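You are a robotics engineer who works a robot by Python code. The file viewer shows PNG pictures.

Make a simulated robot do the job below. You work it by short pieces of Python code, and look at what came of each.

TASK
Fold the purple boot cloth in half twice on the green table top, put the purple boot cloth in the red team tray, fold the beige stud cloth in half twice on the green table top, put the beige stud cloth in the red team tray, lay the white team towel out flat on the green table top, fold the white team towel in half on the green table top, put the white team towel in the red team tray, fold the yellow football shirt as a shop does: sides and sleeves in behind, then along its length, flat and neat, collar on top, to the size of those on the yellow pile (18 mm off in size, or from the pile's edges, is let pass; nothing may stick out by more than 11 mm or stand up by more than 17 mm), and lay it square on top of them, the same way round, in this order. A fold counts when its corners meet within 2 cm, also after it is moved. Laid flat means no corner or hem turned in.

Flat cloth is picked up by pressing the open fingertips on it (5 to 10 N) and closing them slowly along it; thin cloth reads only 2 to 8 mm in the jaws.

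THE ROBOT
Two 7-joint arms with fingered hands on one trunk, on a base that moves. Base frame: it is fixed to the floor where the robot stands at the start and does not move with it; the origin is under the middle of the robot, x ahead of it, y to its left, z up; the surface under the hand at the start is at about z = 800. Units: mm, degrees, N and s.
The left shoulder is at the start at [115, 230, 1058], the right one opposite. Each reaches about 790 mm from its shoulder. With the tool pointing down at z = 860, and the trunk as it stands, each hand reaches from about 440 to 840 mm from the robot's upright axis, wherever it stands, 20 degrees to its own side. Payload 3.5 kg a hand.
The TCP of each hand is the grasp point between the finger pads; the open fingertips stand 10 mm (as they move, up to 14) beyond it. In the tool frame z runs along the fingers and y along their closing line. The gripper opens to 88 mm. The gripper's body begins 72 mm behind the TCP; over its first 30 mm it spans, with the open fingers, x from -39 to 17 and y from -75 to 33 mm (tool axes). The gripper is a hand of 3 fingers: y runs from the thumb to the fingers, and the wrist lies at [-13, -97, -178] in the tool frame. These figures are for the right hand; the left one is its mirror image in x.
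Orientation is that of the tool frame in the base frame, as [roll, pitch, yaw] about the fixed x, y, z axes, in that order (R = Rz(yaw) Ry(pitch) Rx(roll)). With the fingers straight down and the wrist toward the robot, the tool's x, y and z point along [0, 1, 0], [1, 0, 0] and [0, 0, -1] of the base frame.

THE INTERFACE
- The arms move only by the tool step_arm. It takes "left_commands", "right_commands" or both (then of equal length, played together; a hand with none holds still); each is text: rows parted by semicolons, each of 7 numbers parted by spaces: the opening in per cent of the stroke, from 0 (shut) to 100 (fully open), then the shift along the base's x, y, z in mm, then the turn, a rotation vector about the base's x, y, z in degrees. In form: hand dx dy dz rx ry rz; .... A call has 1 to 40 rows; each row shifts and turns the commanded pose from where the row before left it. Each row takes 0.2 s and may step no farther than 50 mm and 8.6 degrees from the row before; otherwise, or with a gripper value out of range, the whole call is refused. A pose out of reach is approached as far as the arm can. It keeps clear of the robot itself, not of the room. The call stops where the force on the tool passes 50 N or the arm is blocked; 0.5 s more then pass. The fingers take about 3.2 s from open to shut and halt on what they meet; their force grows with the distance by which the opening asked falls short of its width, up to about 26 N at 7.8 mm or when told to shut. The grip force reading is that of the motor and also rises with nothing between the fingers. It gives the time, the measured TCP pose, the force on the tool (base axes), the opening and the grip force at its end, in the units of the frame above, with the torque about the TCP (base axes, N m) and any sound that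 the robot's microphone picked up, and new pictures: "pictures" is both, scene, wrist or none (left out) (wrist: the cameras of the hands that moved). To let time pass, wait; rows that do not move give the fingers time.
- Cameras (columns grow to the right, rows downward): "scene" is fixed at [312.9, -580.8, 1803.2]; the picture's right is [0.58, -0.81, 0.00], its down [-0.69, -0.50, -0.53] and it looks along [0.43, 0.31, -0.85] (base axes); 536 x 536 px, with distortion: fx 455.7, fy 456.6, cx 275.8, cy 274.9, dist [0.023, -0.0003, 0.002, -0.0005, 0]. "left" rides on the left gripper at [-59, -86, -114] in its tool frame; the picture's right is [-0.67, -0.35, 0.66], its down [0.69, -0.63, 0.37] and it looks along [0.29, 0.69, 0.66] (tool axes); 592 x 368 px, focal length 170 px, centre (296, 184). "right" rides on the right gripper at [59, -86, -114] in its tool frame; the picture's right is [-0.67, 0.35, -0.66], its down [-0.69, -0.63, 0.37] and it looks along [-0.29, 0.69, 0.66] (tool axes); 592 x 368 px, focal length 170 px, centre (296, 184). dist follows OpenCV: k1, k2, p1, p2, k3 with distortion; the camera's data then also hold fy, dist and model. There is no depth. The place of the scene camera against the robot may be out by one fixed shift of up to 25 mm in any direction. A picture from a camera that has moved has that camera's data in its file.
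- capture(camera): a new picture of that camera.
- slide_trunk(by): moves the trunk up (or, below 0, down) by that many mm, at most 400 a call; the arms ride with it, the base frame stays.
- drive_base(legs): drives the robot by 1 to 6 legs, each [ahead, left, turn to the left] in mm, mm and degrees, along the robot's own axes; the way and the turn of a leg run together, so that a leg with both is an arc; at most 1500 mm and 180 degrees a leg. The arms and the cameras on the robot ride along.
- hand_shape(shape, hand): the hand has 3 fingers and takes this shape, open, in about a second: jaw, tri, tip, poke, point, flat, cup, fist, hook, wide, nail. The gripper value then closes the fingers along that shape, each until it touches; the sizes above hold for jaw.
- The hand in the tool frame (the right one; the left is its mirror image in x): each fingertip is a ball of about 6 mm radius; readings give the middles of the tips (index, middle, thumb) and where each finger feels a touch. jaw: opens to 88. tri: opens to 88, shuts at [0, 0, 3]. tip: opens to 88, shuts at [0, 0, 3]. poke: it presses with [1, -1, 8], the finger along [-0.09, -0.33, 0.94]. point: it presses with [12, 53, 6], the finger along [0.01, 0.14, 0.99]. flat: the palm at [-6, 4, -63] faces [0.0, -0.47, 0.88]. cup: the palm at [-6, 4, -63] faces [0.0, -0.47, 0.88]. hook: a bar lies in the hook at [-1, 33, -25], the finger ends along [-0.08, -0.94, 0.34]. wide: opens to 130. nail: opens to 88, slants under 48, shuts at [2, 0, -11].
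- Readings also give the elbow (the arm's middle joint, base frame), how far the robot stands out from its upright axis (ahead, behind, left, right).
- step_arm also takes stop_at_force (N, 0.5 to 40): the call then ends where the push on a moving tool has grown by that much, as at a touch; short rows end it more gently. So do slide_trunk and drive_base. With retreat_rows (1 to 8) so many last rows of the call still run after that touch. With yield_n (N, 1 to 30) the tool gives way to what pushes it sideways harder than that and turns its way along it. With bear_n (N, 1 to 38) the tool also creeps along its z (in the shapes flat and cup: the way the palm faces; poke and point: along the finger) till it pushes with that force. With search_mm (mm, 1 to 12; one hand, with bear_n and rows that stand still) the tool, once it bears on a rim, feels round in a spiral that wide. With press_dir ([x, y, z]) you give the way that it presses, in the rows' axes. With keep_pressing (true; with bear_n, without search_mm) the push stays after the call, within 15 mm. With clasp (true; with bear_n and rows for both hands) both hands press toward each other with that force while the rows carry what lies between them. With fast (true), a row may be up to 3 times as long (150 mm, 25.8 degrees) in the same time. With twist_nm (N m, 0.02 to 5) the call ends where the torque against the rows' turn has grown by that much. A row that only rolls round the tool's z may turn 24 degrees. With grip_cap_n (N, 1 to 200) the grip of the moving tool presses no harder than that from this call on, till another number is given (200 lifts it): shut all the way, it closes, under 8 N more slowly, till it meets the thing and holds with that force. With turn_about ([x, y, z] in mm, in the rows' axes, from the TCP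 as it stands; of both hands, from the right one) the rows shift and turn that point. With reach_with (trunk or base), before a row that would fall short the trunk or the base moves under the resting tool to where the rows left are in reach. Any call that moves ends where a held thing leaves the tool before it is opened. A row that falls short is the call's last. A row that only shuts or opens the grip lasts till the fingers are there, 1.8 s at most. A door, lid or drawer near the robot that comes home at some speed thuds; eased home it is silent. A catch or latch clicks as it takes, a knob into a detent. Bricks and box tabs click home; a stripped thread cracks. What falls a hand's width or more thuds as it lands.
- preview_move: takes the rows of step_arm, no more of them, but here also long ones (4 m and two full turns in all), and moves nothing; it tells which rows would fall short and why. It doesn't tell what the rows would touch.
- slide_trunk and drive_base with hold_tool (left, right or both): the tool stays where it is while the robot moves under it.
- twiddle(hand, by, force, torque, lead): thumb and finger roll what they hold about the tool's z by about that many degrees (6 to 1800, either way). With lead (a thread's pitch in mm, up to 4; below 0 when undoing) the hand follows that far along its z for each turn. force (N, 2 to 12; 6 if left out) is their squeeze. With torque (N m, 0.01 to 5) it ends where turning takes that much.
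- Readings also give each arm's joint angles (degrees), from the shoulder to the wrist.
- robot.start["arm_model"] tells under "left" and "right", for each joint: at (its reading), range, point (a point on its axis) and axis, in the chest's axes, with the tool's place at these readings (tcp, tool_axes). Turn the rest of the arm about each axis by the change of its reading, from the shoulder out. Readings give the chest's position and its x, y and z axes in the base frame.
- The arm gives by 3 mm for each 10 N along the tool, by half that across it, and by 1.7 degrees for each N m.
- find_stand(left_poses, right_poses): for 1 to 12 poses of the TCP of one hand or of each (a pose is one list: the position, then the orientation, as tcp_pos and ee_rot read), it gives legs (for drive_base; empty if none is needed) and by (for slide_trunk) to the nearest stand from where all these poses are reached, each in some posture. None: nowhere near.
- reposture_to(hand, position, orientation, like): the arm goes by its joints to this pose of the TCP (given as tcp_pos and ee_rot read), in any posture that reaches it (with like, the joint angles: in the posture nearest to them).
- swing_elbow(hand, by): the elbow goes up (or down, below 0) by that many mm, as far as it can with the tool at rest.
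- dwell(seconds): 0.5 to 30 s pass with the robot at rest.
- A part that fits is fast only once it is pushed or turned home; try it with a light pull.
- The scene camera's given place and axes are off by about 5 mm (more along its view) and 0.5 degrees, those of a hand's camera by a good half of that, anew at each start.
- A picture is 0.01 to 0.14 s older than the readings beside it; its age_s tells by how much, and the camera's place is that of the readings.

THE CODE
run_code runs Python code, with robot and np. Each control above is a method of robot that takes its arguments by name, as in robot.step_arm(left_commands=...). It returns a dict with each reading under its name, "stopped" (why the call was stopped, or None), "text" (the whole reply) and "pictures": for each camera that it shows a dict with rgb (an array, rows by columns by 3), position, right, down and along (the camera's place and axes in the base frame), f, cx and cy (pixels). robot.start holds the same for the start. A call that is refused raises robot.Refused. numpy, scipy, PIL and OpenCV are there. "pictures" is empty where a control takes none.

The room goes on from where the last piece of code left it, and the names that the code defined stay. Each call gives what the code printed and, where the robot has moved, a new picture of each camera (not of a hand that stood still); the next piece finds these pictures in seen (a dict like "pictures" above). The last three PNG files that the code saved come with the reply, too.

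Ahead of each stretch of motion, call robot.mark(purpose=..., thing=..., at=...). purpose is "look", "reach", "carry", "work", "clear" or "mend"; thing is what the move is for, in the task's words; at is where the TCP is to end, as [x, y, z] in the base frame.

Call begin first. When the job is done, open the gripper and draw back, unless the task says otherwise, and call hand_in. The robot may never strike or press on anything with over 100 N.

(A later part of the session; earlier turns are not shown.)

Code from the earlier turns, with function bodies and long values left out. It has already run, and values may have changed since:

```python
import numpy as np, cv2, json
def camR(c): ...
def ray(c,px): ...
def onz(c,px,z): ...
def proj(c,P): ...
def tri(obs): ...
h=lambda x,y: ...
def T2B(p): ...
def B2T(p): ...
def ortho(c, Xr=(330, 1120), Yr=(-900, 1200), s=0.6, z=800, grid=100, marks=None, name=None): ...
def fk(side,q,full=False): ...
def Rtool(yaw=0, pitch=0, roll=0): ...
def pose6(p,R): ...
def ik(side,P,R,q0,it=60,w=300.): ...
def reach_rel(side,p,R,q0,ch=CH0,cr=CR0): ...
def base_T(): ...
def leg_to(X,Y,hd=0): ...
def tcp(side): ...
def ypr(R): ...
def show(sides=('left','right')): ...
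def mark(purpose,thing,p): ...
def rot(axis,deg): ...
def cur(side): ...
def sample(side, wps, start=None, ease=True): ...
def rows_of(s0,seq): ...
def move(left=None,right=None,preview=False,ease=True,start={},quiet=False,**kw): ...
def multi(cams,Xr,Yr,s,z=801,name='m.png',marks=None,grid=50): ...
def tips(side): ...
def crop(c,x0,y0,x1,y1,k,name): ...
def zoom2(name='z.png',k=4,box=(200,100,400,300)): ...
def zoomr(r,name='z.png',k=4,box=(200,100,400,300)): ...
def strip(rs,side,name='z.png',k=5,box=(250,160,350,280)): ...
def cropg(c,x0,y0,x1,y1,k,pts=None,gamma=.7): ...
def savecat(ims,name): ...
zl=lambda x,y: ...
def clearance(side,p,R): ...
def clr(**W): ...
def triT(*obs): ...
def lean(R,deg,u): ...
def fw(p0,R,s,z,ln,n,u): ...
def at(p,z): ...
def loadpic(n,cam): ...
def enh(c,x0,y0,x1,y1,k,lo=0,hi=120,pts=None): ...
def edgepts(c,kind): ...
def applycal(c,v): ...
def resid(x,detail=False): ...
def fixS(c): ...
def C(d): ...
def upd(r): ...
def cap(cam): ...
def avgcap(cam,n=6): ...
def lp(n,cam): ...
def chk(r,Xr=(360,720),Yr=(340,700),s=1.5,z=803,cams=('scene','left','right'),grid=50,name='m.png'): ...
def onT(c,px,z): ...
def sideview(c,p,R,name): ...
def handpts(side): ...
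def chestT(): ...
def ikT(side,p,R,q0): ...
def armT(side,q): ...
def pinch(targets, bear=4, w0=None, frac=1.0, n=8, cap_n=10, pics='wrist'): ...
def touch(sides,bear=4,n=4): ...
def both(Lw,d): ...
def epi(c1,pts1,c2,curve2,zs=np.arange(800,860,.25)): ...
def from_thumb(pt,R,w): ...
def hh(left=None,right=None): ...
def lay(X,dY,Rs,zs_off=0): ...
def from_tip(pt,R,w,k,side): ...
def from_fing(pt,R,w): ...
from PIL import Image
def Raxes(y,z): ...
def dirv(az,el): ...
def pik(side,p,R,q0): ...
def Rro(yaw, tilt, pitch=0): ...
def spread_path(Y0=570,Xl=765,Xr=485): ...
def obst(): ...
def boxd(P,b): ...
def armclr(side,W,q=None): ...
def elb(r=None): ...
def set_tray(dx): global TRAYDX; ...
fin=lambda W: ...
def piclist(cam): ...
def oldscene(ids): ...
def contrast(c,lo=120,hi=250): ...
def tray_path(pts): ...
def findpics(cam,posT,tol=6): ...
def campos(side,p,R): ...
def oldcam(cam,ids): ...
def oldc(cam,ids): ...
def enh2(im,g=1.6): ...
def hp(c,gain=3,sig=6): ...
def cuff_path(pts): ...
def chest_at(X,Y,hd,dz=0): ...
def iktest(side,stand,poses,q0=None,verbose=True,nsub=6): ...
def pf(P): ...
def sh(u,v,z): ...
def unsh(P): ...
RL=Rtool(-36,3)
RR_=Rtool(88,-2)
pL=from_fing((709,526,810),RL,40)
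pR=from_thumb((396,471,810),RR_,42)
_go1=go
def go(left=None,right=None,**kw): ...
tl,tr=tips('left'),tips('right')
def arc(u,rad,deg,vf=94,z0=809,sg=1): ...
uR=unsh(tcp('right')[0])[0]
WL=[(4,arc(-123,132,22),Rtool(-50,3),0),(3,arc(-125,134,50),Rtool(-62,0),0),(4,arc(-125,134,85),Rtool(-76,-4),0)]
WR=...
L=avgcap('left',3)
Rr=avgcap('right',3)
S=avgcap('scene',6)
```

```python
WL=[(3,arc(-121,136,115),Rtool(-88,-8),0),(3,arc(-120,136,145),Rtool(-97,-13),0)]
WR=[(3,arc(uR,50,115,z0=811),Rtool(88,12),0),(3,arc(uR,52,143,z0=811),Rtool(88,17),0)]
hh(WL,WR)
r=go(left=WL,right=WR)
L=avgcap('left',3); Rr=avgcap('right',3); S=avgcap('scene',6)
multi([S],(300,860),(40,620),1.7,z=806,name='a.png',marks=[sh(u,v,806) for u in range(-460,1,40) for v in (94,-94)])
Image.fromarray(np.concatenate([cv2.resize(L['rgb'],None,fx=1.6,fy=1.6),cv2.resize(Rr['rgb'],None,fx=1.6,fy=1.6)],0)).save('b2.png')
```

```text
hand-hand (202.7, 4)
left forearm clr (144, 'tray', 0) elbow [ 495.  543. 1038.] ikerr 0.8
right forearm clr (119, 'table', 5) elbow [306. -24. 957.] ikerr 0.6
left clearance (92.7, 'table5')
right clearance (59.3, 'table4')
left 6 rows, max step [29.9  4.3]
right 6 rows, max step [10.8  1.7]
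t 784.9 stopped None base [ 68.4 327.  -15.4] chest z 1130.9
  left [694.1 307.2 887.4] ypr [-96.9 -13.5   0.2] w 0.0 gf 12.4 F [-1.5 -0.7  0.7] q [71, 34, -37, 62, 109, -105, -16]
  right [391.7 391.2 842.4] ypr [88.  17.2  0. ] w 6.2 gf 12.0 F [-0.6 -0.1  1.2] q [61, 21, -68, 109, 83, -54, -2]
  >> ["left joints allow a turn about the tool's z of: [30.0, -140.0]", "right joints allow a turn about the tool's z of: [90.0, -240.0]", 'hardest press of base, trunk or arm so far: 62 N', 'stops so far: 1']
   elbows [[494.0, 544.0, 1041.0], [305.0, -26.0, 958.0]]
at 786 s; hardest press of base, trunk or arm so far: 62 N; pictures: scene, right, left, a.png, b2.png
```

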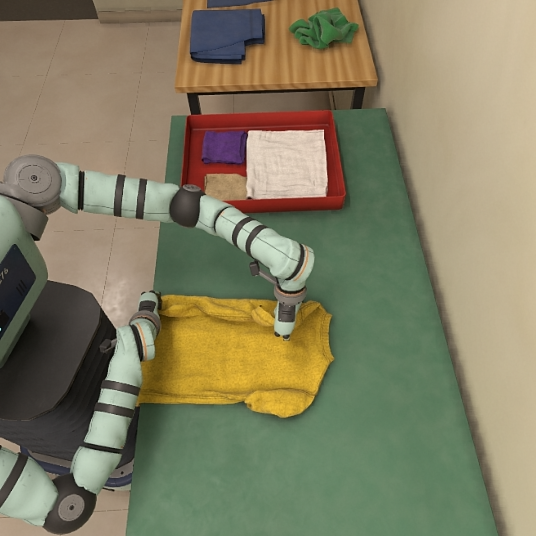

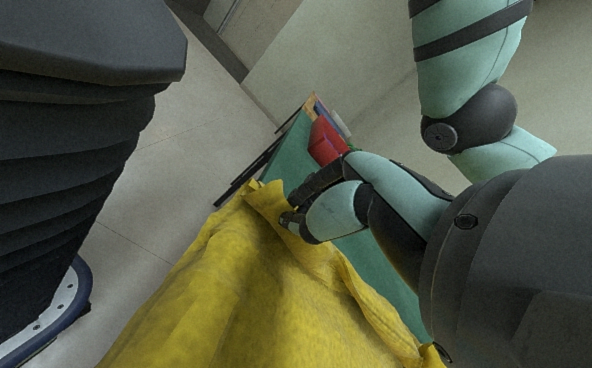

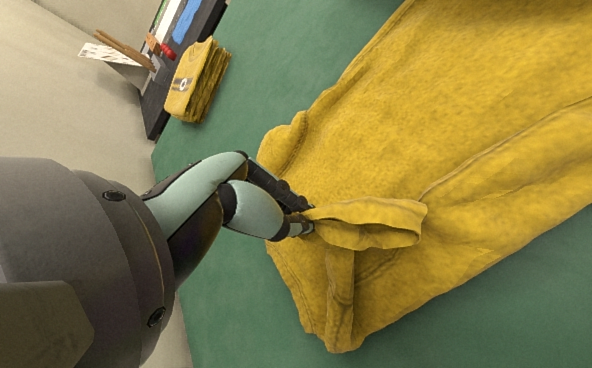

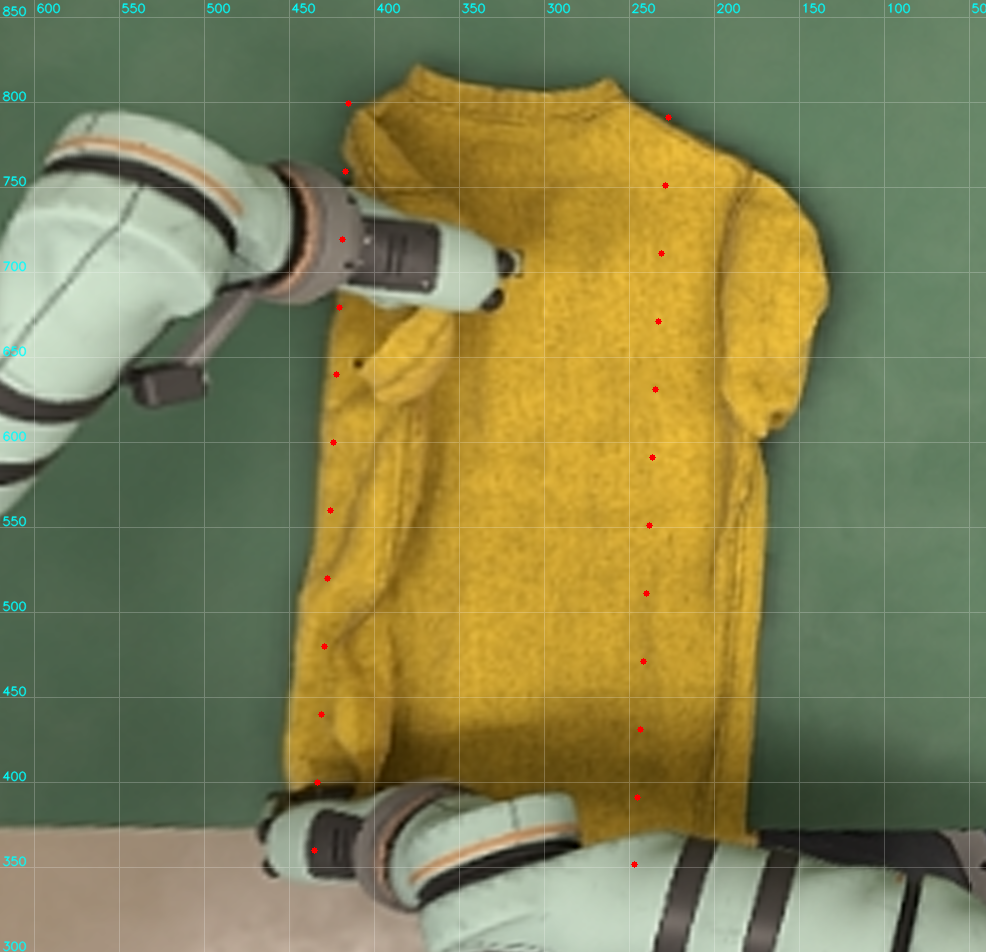

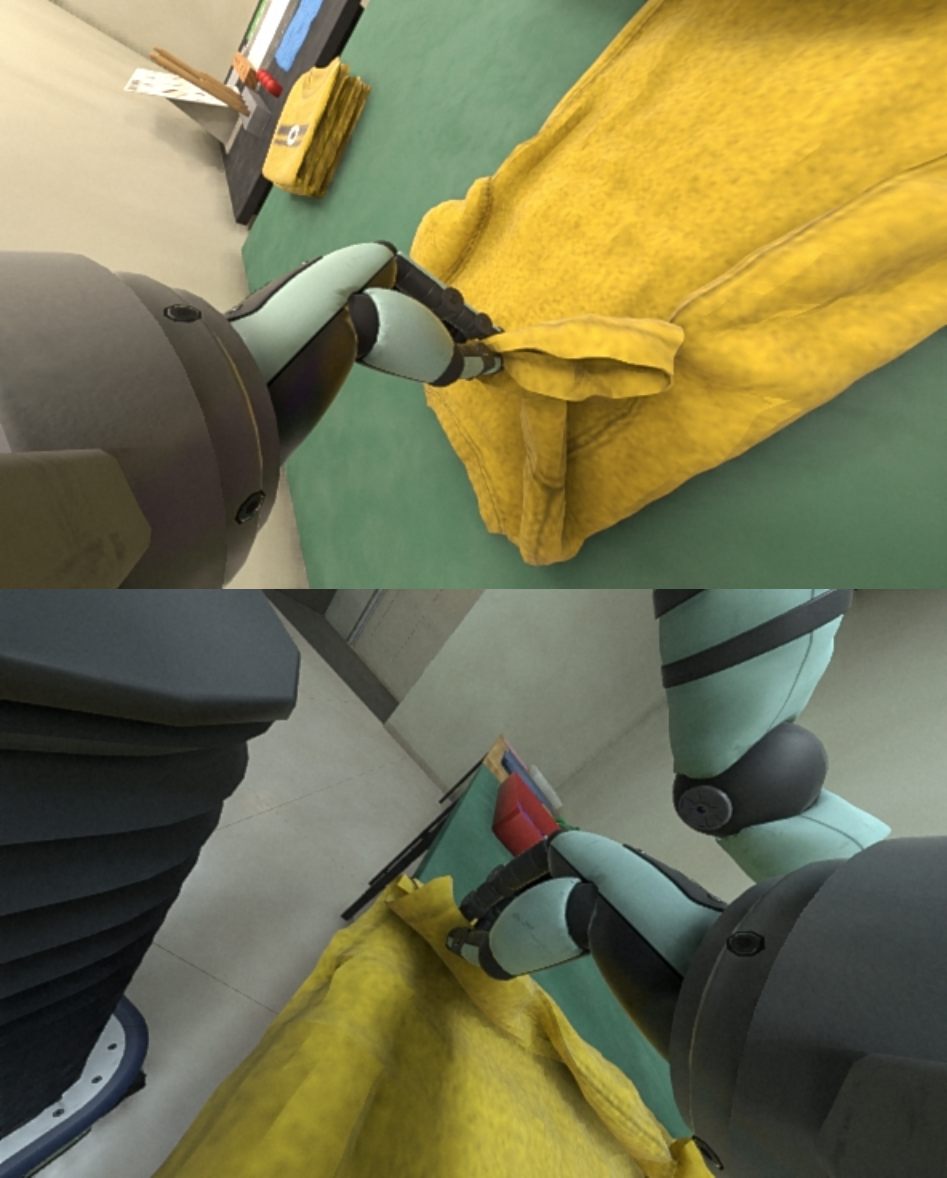

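```python
WL=[(5,sh(-123,-35,828),Rtool(-103,-18),0)]
WR=[(5,sh(uR,36,826),Rtool(88,24),0)]
hh(WL,WR)
r=go(left=WL,right=WR)
L=avgcap('left',3); Rr=avgcap('right',3); S=avgcap('scene',6)
multi([S],(300,860),(40,620),1.7,z=812,name='a.png',marks=[sh(u,v,806) for u in range(-460,1,40) for v in (94,-94)])
Image.fromarray(np.concatenate([cv2.resize(L['rgb'],None,fx=1.8,fy=1.8),cv2.resize(Rr['rgb'],None,fx=1.8,fy=1.8)],0)).save('b2.png')
```

```text
hand-hand (199.9, 3)
left forearm clr (174, 'table', 4) elbow [ 489.  507. 1024.] ikerr 0.8
right forearm clr (96, 'table', 4) elbow [276. -45. 935.] ikerr 0.6
left clearance (30.2, 'table5')
right clearance (37.7, 'table4')
left 5 rows, max step [18.3  1.5]
right 5 rows, max step [6.8 1.4]
t 788.2 stopped None base [ 68.4 327.  -15.4] chest z 1130.9
  left [690.8 291.  827.7] ypr [-1.032e+02 -1.770e+01 -1.000e-01] w 0.0 gf 12.0 F [-0.2 -0.2  0.7] q [70, 27, -40, 53, 103, -102, -27]
  right [391.  375.7 826.6] ypr [88.1 24.  -0.1] w 6.2 gf 11.9 F [-0.4  0.2  2. ] q [54, 25, -67, 108, 87, -46, -16]
  >> ["left joints allow a turn about the tool's z of: [20.0, -170.0]", "right joints allow a turn about the tool's z of: [90.0, -230.0]", 'hardest press of base, trunk or arm so far: 62 N', 'stops so far: 1']
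   elbows [[487.0, 510.0, 1024.0], [276.0, -46.0, 936.0]]
at 788 s; hardest press of base, trunk or arm so far: 62 N; pictures: scene, right, left, a.png, b2.png
```

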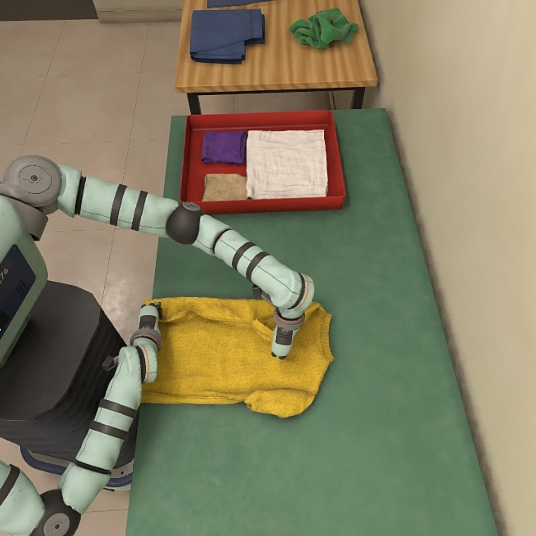

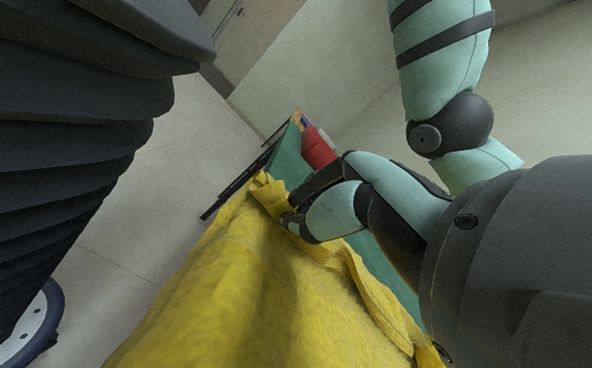

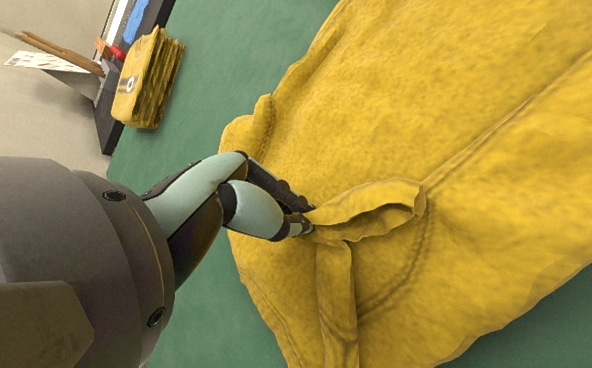

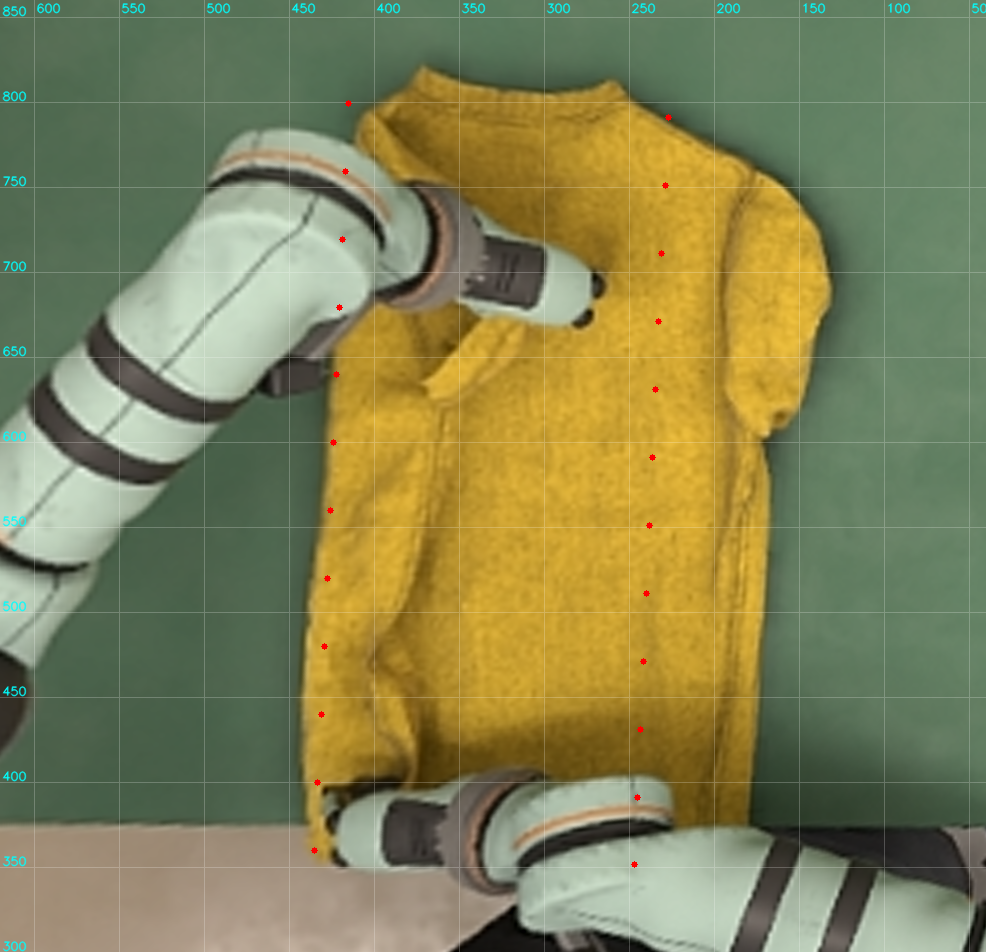

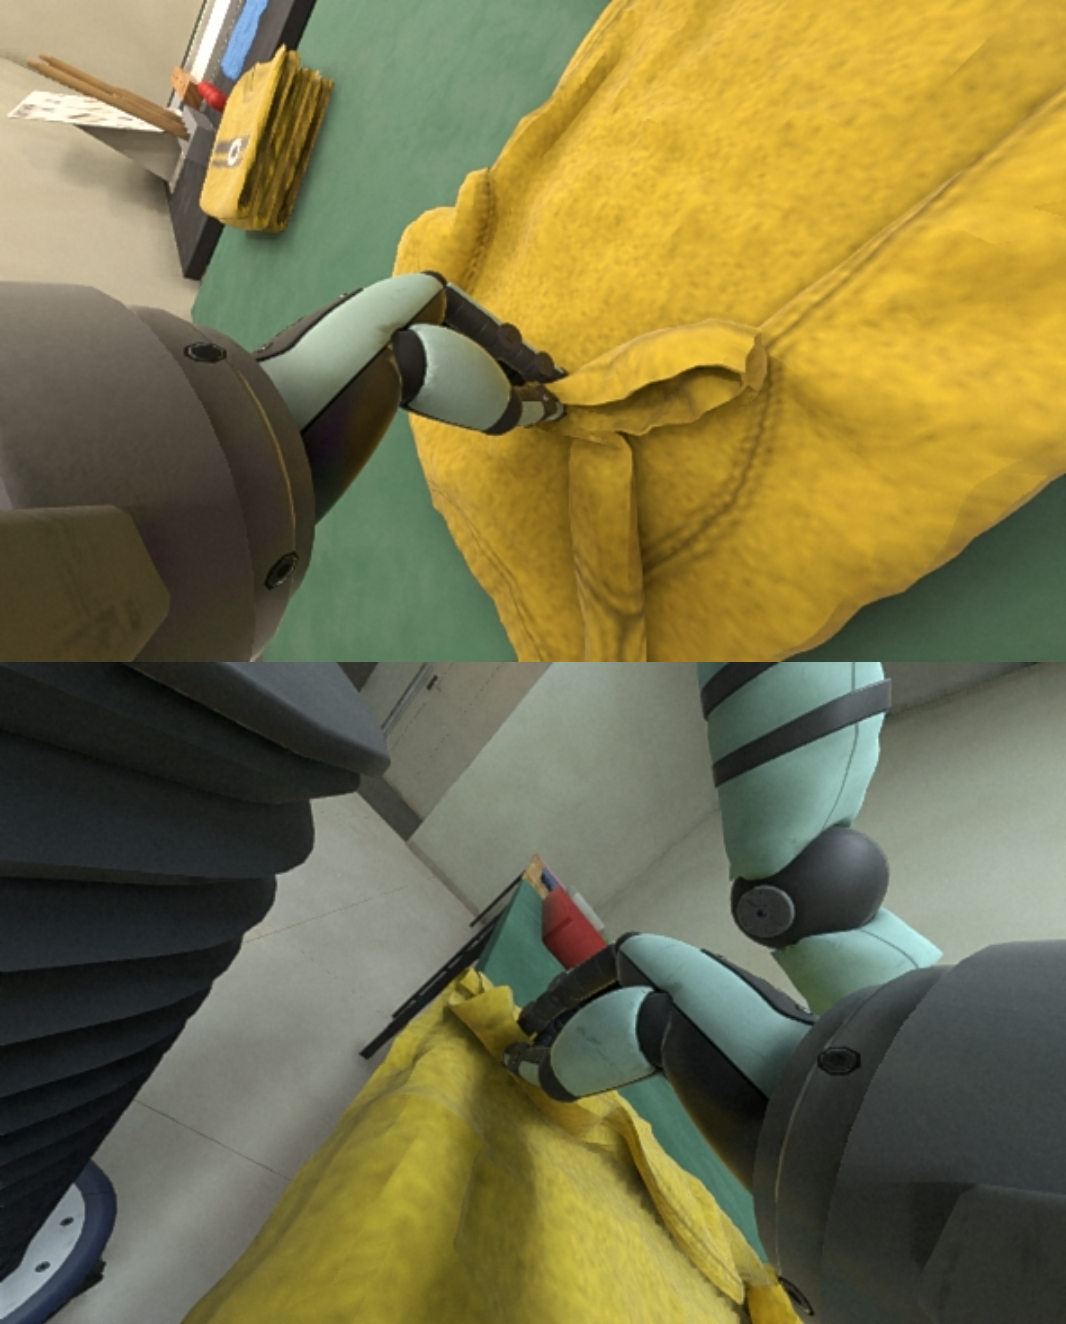

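```python
mark('clear','yellow football shirt',(640,215,890))
tl,tr=tips('left'),tips('right'); thL=tl[2]; fR=tr[:2].mean(0); print(thL,fR)
dL=np.array([-.5,-.866,0]); dR=np.array([0,-1.,0])
R1L,R2L=Rtool(-108,-12),Rtool(-112,-3); R1R,R2R=Rtool(88,16),Rtool(88,4)
WL=[(4,from_thumb(at(thL,824)+4*dL,R1L,26),R1L,(0,26)),(5,from_thumb(at(thL,820)+42*dL,R2L,34),R2L,(26,34)),(4,from_thumb(at(thL,870)+62*dL,R2L,34),Rtool(-100,5),34)]
WR=[(4,from_fing(at(fR,825)+4*dR,R1R,26),R1R,(0,26)),(5,from_fing(at(fR,821)+42*dR,R2R,34),R2R,(26,34)),(4,from_fing(at(fR,870)+62*dR,R2R,34),Rtool(80,5),34)]
hh(WL,WR)
r=go(left=WL,right=WR)
L=avgcap('left',3); Rr=avgcap('right',3); S=avgcap('scene',6)
multi([S],(300,860),(40,620),1.7,z=812,name='a.png',marks=[sh(u,v,806) for u in range(-460,1,40) for v in (94,-94)])
Image.fromarray(np.concatenate([cv2.resize(L['rgb'],None,fx=1.8,fy=1.8),cv2.resize(Rr['rgb'],None,fx=1.8,fy=1.8)],0)).save('b2.png')
```

```text
[694.60175634 301.36111699 827.62062599] [394.2672427  383.29076195 827.73740089]
hand-hand (169.8, 12)
left forearm clr (148, 'table', 12) elbow [478. 526. 997.] ikerr 0.9
right forearm clr (101, 'table', 0) elbow [ 307.  -90. 1018.] ikerr 0.5
left clearance (29.2, 'table5')
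right clearance (38.9, 'table5')
left 13 rows, max step [18.4  3.6]
right 13 rows, max step [18.   2.4]
t 791.5 stopped None base [ 68.4 327.  -15.4] chest z 1131.1
  left [654.9 226.3 871.5] ypr [-99.8   4.9   0. ] w 34.3 gf 0.0 F [-0.6  0.4  1.3] q [64, 27, -31, 66, 108, -92, -25]
  right [392.7 297.4 871.4] ypr [79.9  5.2  0.1] w 33.5 gf 0.0 F [-0.5 -0.8  0.9] q [68, 36, -67, 122, 85, -65, 18]
  >> ["left joints allow a turn about the tool's z of: [40.0, -150.0]", "right joints allow a turn about the tool's z of: [90.0, -260.0]", 'hardest press of base, trunk or arm so far: 62 N', 'stops so far: 1']
   elbows [[476.0, 529.0, 997.0], [306.0, -90.0, 1016.0]]
at 791 s; hardest press of base, trunk or arm so far: 62 N; pictures: scene, right, left, a.png, b2.png
```

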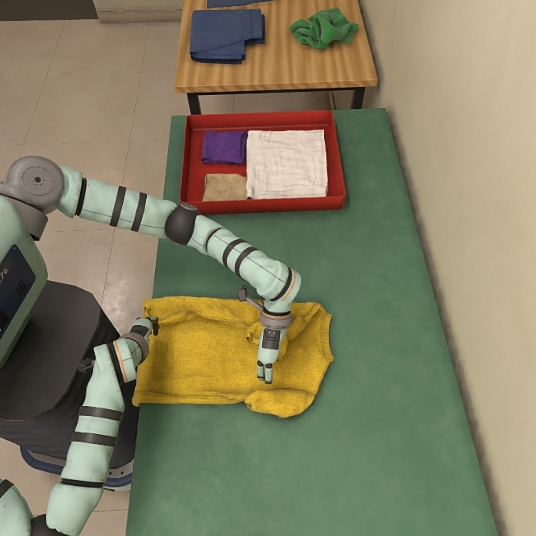

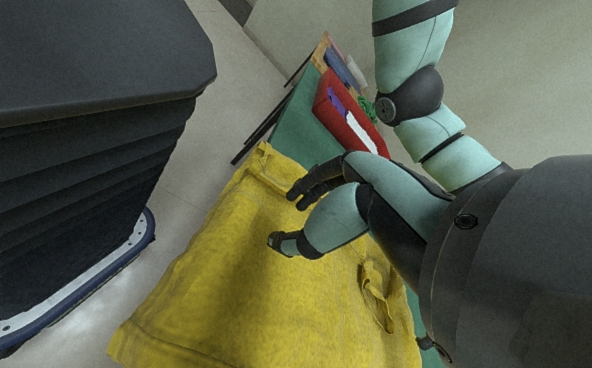

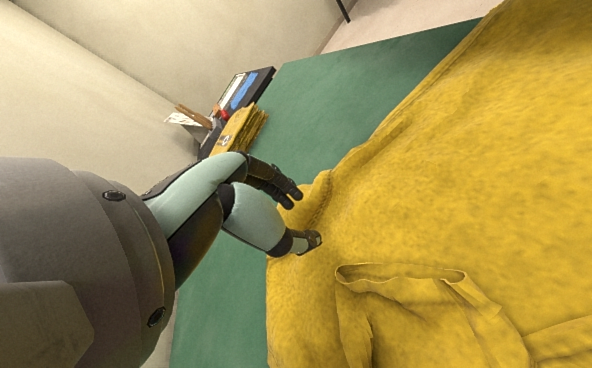

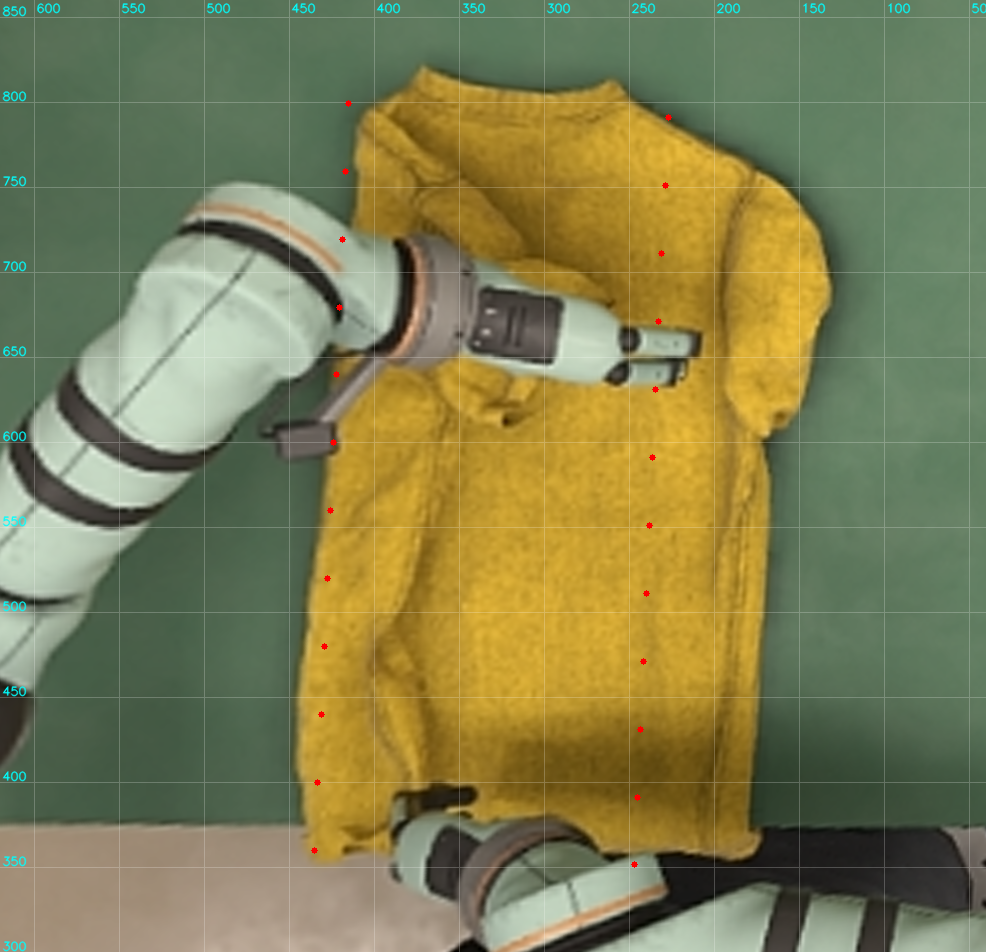

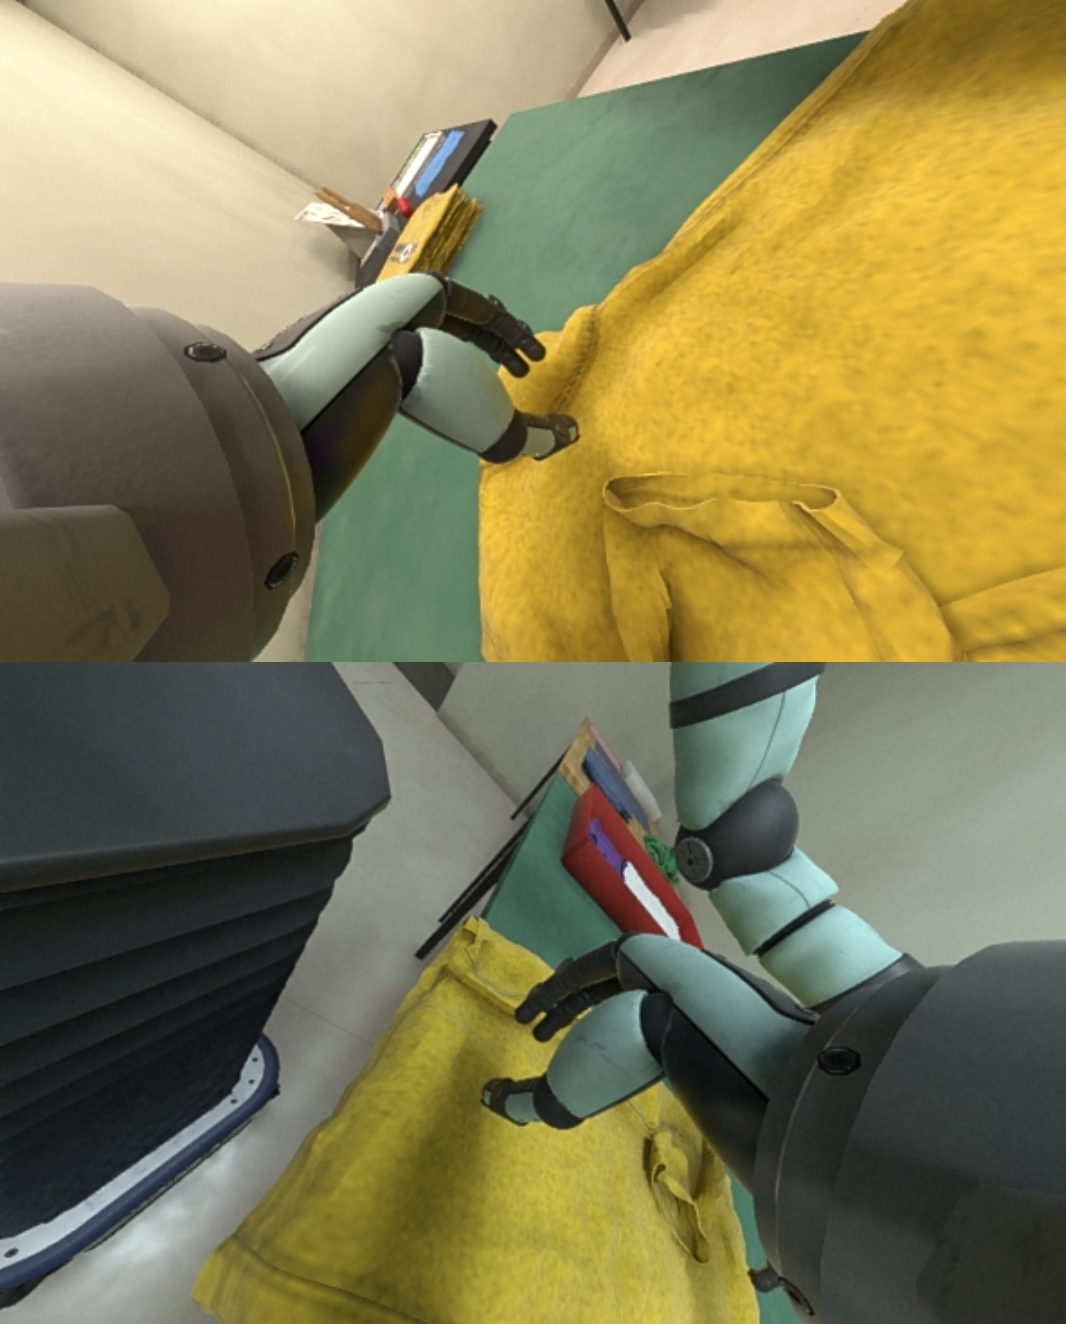

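```python
mark('reach','yellow football shirt',(690,130,815))
WR=[(6,[470,140,905],Rtool(66,6),40),(7,[675,85,880],Rtool(60,8),40)]
WL=[(6,[640,300,915],Rtool(-92,5),42),(7,[500,290,900],Rtool(-88,0),42)]
hh(WL,WR)
r=go(left=WL,right=WR)
r=robot.drive_base(legs=[leg_to(70,322,12)],hold_tool='both'); upd(r); show(); elb(r)
L=avgcap('left',4); Rr=avgcap('right',8); S=avgcap('scene',6)
multi([S],(300,860),(40,620),1.7,z=812,name='a.png',marks=[sh(u,v,806) for u in range(-460,1,40) for v in (94,-94)])
Image.fromarray(np.concatenate([cv2.resize(L['rgb'],None,fx=1.8,fy=1.8),cv2.resize(Rr['rgb'],None,fx=1.8,fy=1.8)],0)).save('b2.png')
savecat([cropg(Rr,100,110,320,290,5,gamma=.8)],'c2.png')
```

```text
hand-hand (107.1, 8)
left forearm clr (88, 'tray', 11) elbow [441. 649. 980.] ikerr 0.8
right forearm clr (156, 'pile', 12) elbow [ 340.  -63. 1056.] ikerr 0.9
left clearance (91.5, 'table5')
right clearance (90.9, 'table5')
left 13 rows, max step [29.   1.3]
right 13 rows, max step [40.9  2.3]
t 794.6 stopped None base [ 68.4 327.  -15.4] chest z 1131.2
  left [499.7 290.5 900.4] ypr [-88.    0.2   0.1] w 41.0 gf 0.1 F [-1.6 -2.   0.9] q [48, 46, -34, 121, 98, -91, 20]
  right [676.2  85.6 879.3] ypr [60.   7.9  0. ] w 38.6 gf 0.1 F [-1.  -0.9  2.2] q [76, 32, -52, 50, 123, -72, -36]
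  >> ["left joints allow a turn about the tool's z of: [110.0, -90.0]", "right joints allow a turn about the tool's z of: [150.0, -10.0]", 'hardest press of base, trunk or arm so far: 62 N', 'stops so far: 1']
   elbows [[437.0, 649.0, 977.0], [338.0, -65.0, 1056.0]]
t 799.0 stopped None base [ 68.2 319.6  12. ] chest z 1131.1
  left [499.5 288.2 900.3] ypr [-88.   -0.1  -0.3] w 41.0 gf 0.0 F [ 3.6 -0.8  1.7] q [68, 14, -47, 92, 101, -94, 4]
  right [675.2  82.8 879.3] ypr [60.2  7.9 -0.1] w 38.6 gf 0.0 F [-0.2 -0.1  1.4] q [42, 78, -38, 90, 125, -53, -29]
   elbows [[357.0, 614.0, 988.0], [364.0, -145.0, 1085.0]]
at 799 s; hardest press of base, trunk or arm so far: 62 N; pictures: scene, right, left, a.png, b2.png, c2.png
```

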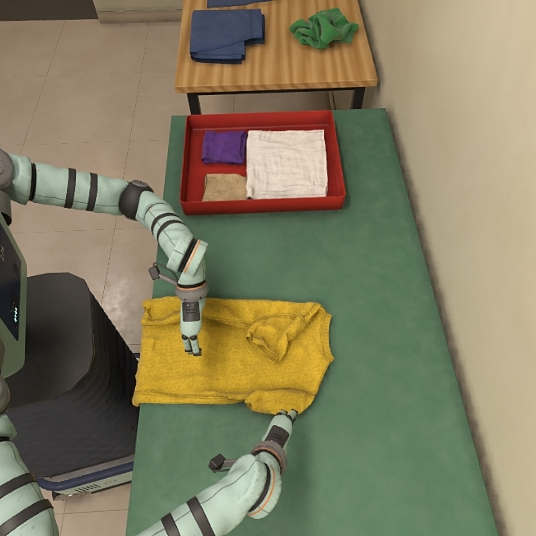

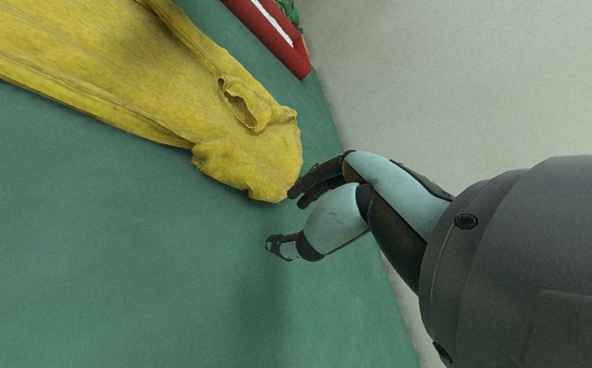

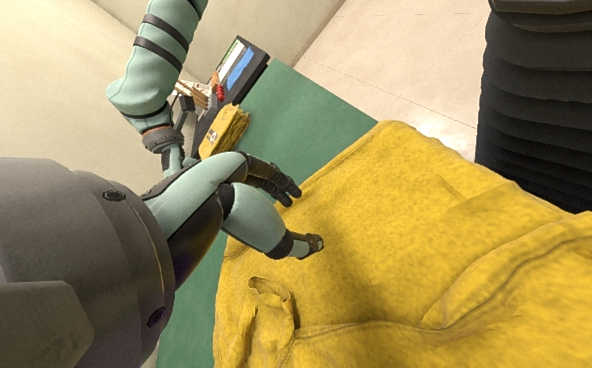

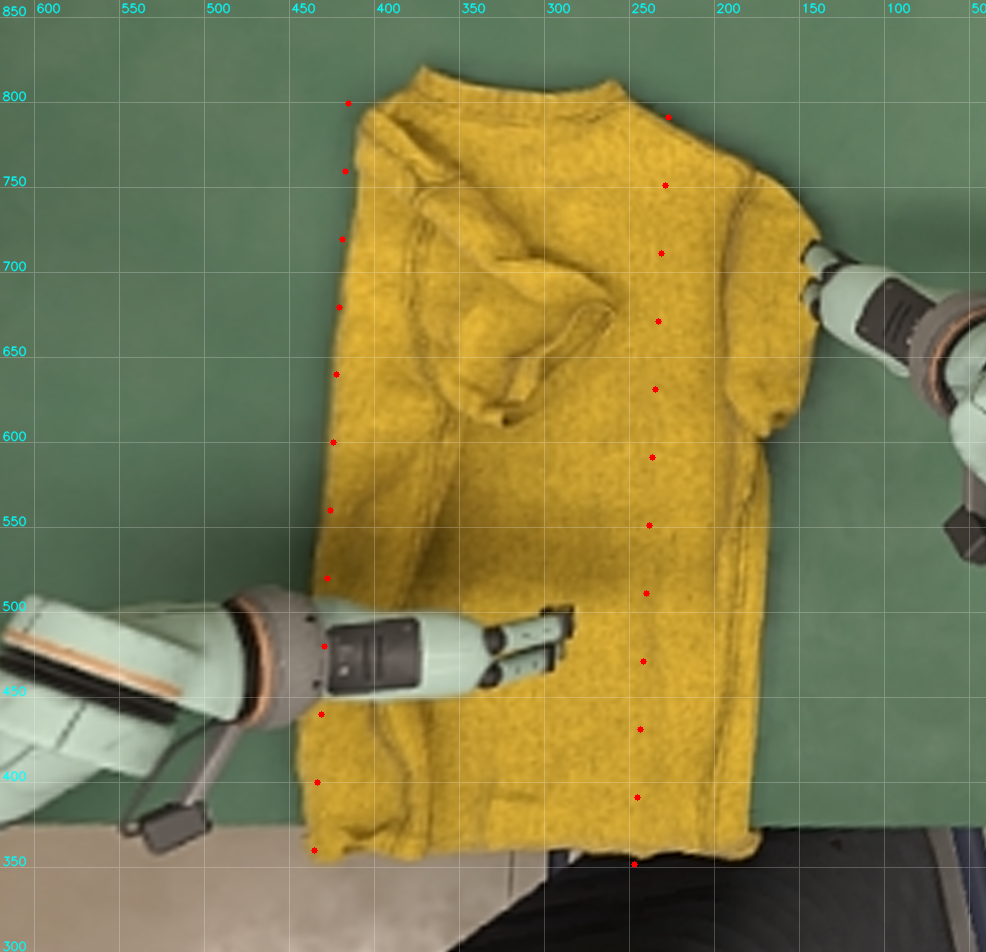

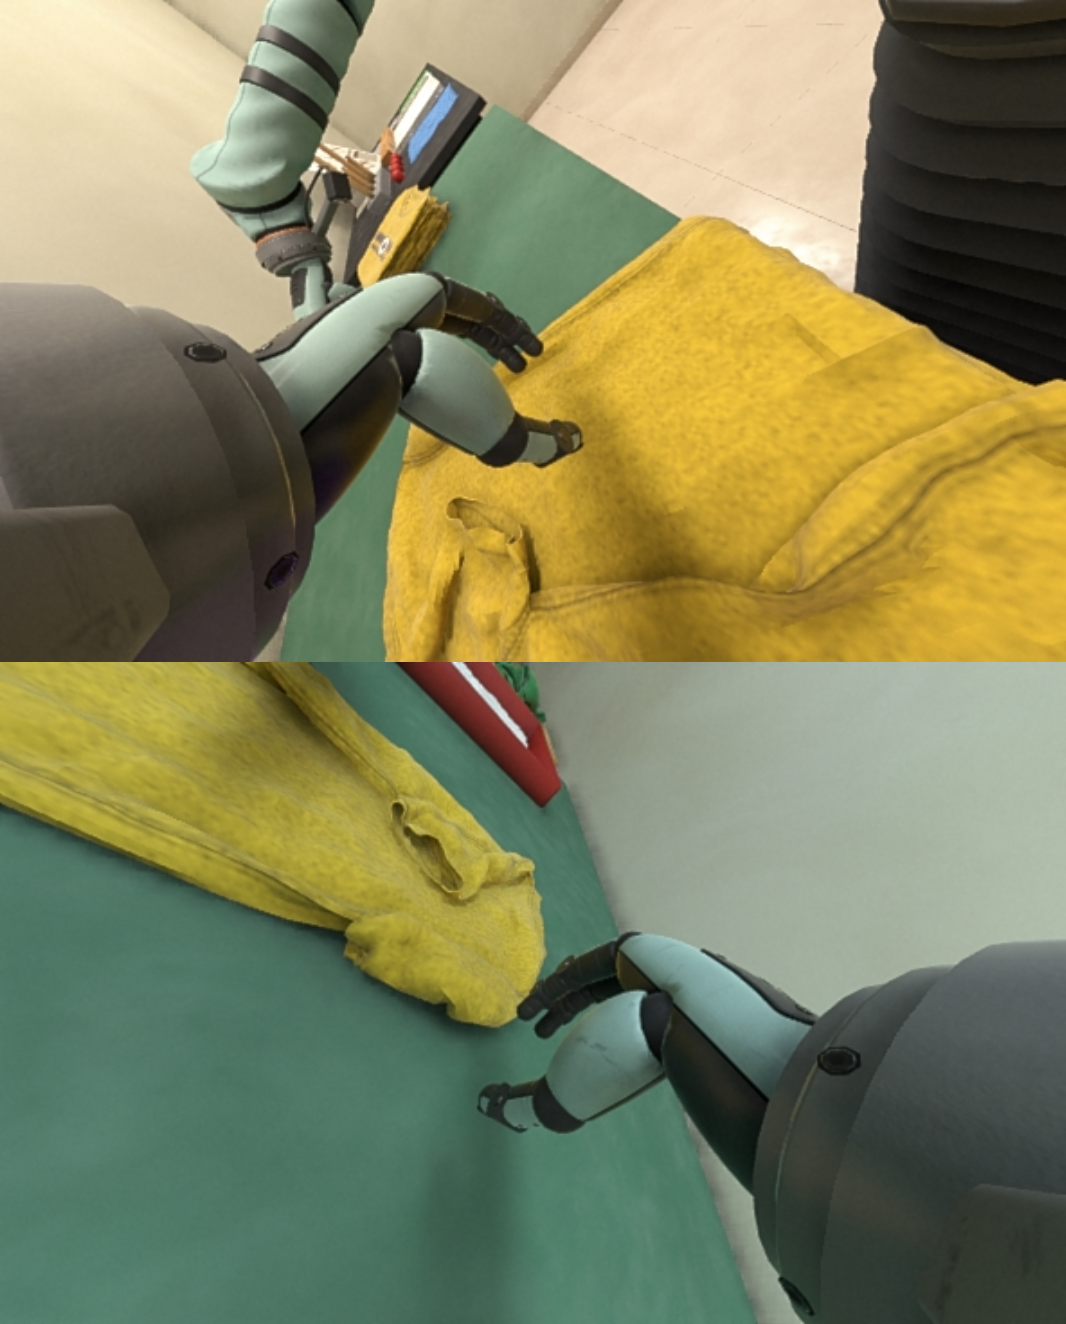

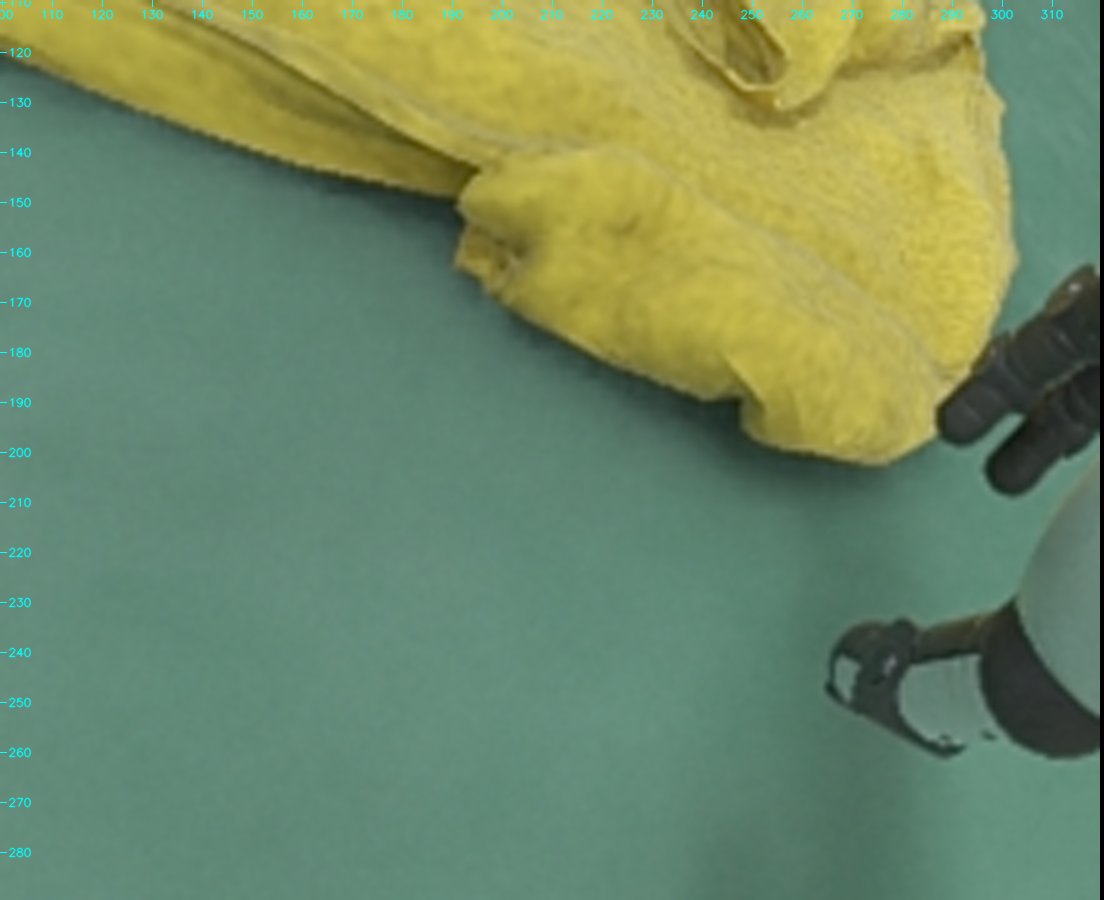

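```python
RL=Rtool(-91,-2); RR_=Rtool(72,4)
pL=from_thumb((398,219,810),RL,42); pR=from_fing((643,170,812),RR_,32)
print(pL,pR)
WL=[(6,pL+[12,12,48],RL,42),(3,at(pL,828),RL,42)]
WR=[(6,pR+[0,-10,50],RR_,32),(3,at(pR,836),RR_,32)]
hh(WL,WR)
r=go(left=WL,right=WR)
L=avgcap('left',6); Rr=avgcap('right',6); S=avgcap('scene',6)
tl,tr=tips('left'),tips('right'); print(tl.round(1),tr.round(1))
savecat([cropg(L,220,110,420,310,4,pts=[at(t,806) for t in tl],gamma=.9),cropg(Rr,160,110,360,310,4,pts=[at(t,812) for t in tr[:2]]+[at(tr[2],802)],gamma=.8)],'a.png')
```

```text
[397.52736665 191.92285369 811.8560079 ] [636.05672835 148.63080716 813.6366356 ]
hand-hand (141.7, 8)
left forearm clr (97, 'table', 8) elbow [330. 549. 941.] ikerr 0.6
right forearm clr (153, 'pile', 0) elbow [ 384. -123. 1055.] ikerr 0.4
left clearance (40.8, 'table5')
right clearance (52.3, 'table5')
left 9 rows, max step [29.8  0.6]
right 9 rows, max step [16.2  2.1]
t 802.0 stopped None base [ 68.2 319.6  12. ] chest z 1130.8
  left [397.6 193.  828.2] ypr [-90.9  -1.9   0. ] w 41.0 gf 0.0 F [0.1 1.6 1.8] q [64, 4, -64, 96, 82, -84, 14]
  right [636.4 149.6 836.3] ypr [71.8  3.8 -0.2] w 30.4 gf 0.1 F [-0.2 -0.7  2.5] q [45, 71, -44, 95, 117, -56, -26]
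  >> ["left joints allow a turn about the tool's z of: [70.0, -70.0]", "right joints allow a turn about the tool's z of: [120.0, -220.0]", 'hardest press of base, trunk or arm so far: 62 N', 'stops so far: 1']
   elbows [[341.0, 558.0, 954.0], [383.0, -124.0, 1057.0]]
[[392.1 166.  823.9]
 [406.  166.1 823.9]
 [398.1 220.2 826. ]] [[638.9 172.3 834.2]
 [651.5 168.1 834.9]
 [629.6 129.  831.8]]
at 802 s; hardest press of base, trunk or arm so far: 62 N; pictures: scene, right, left, a.png
```

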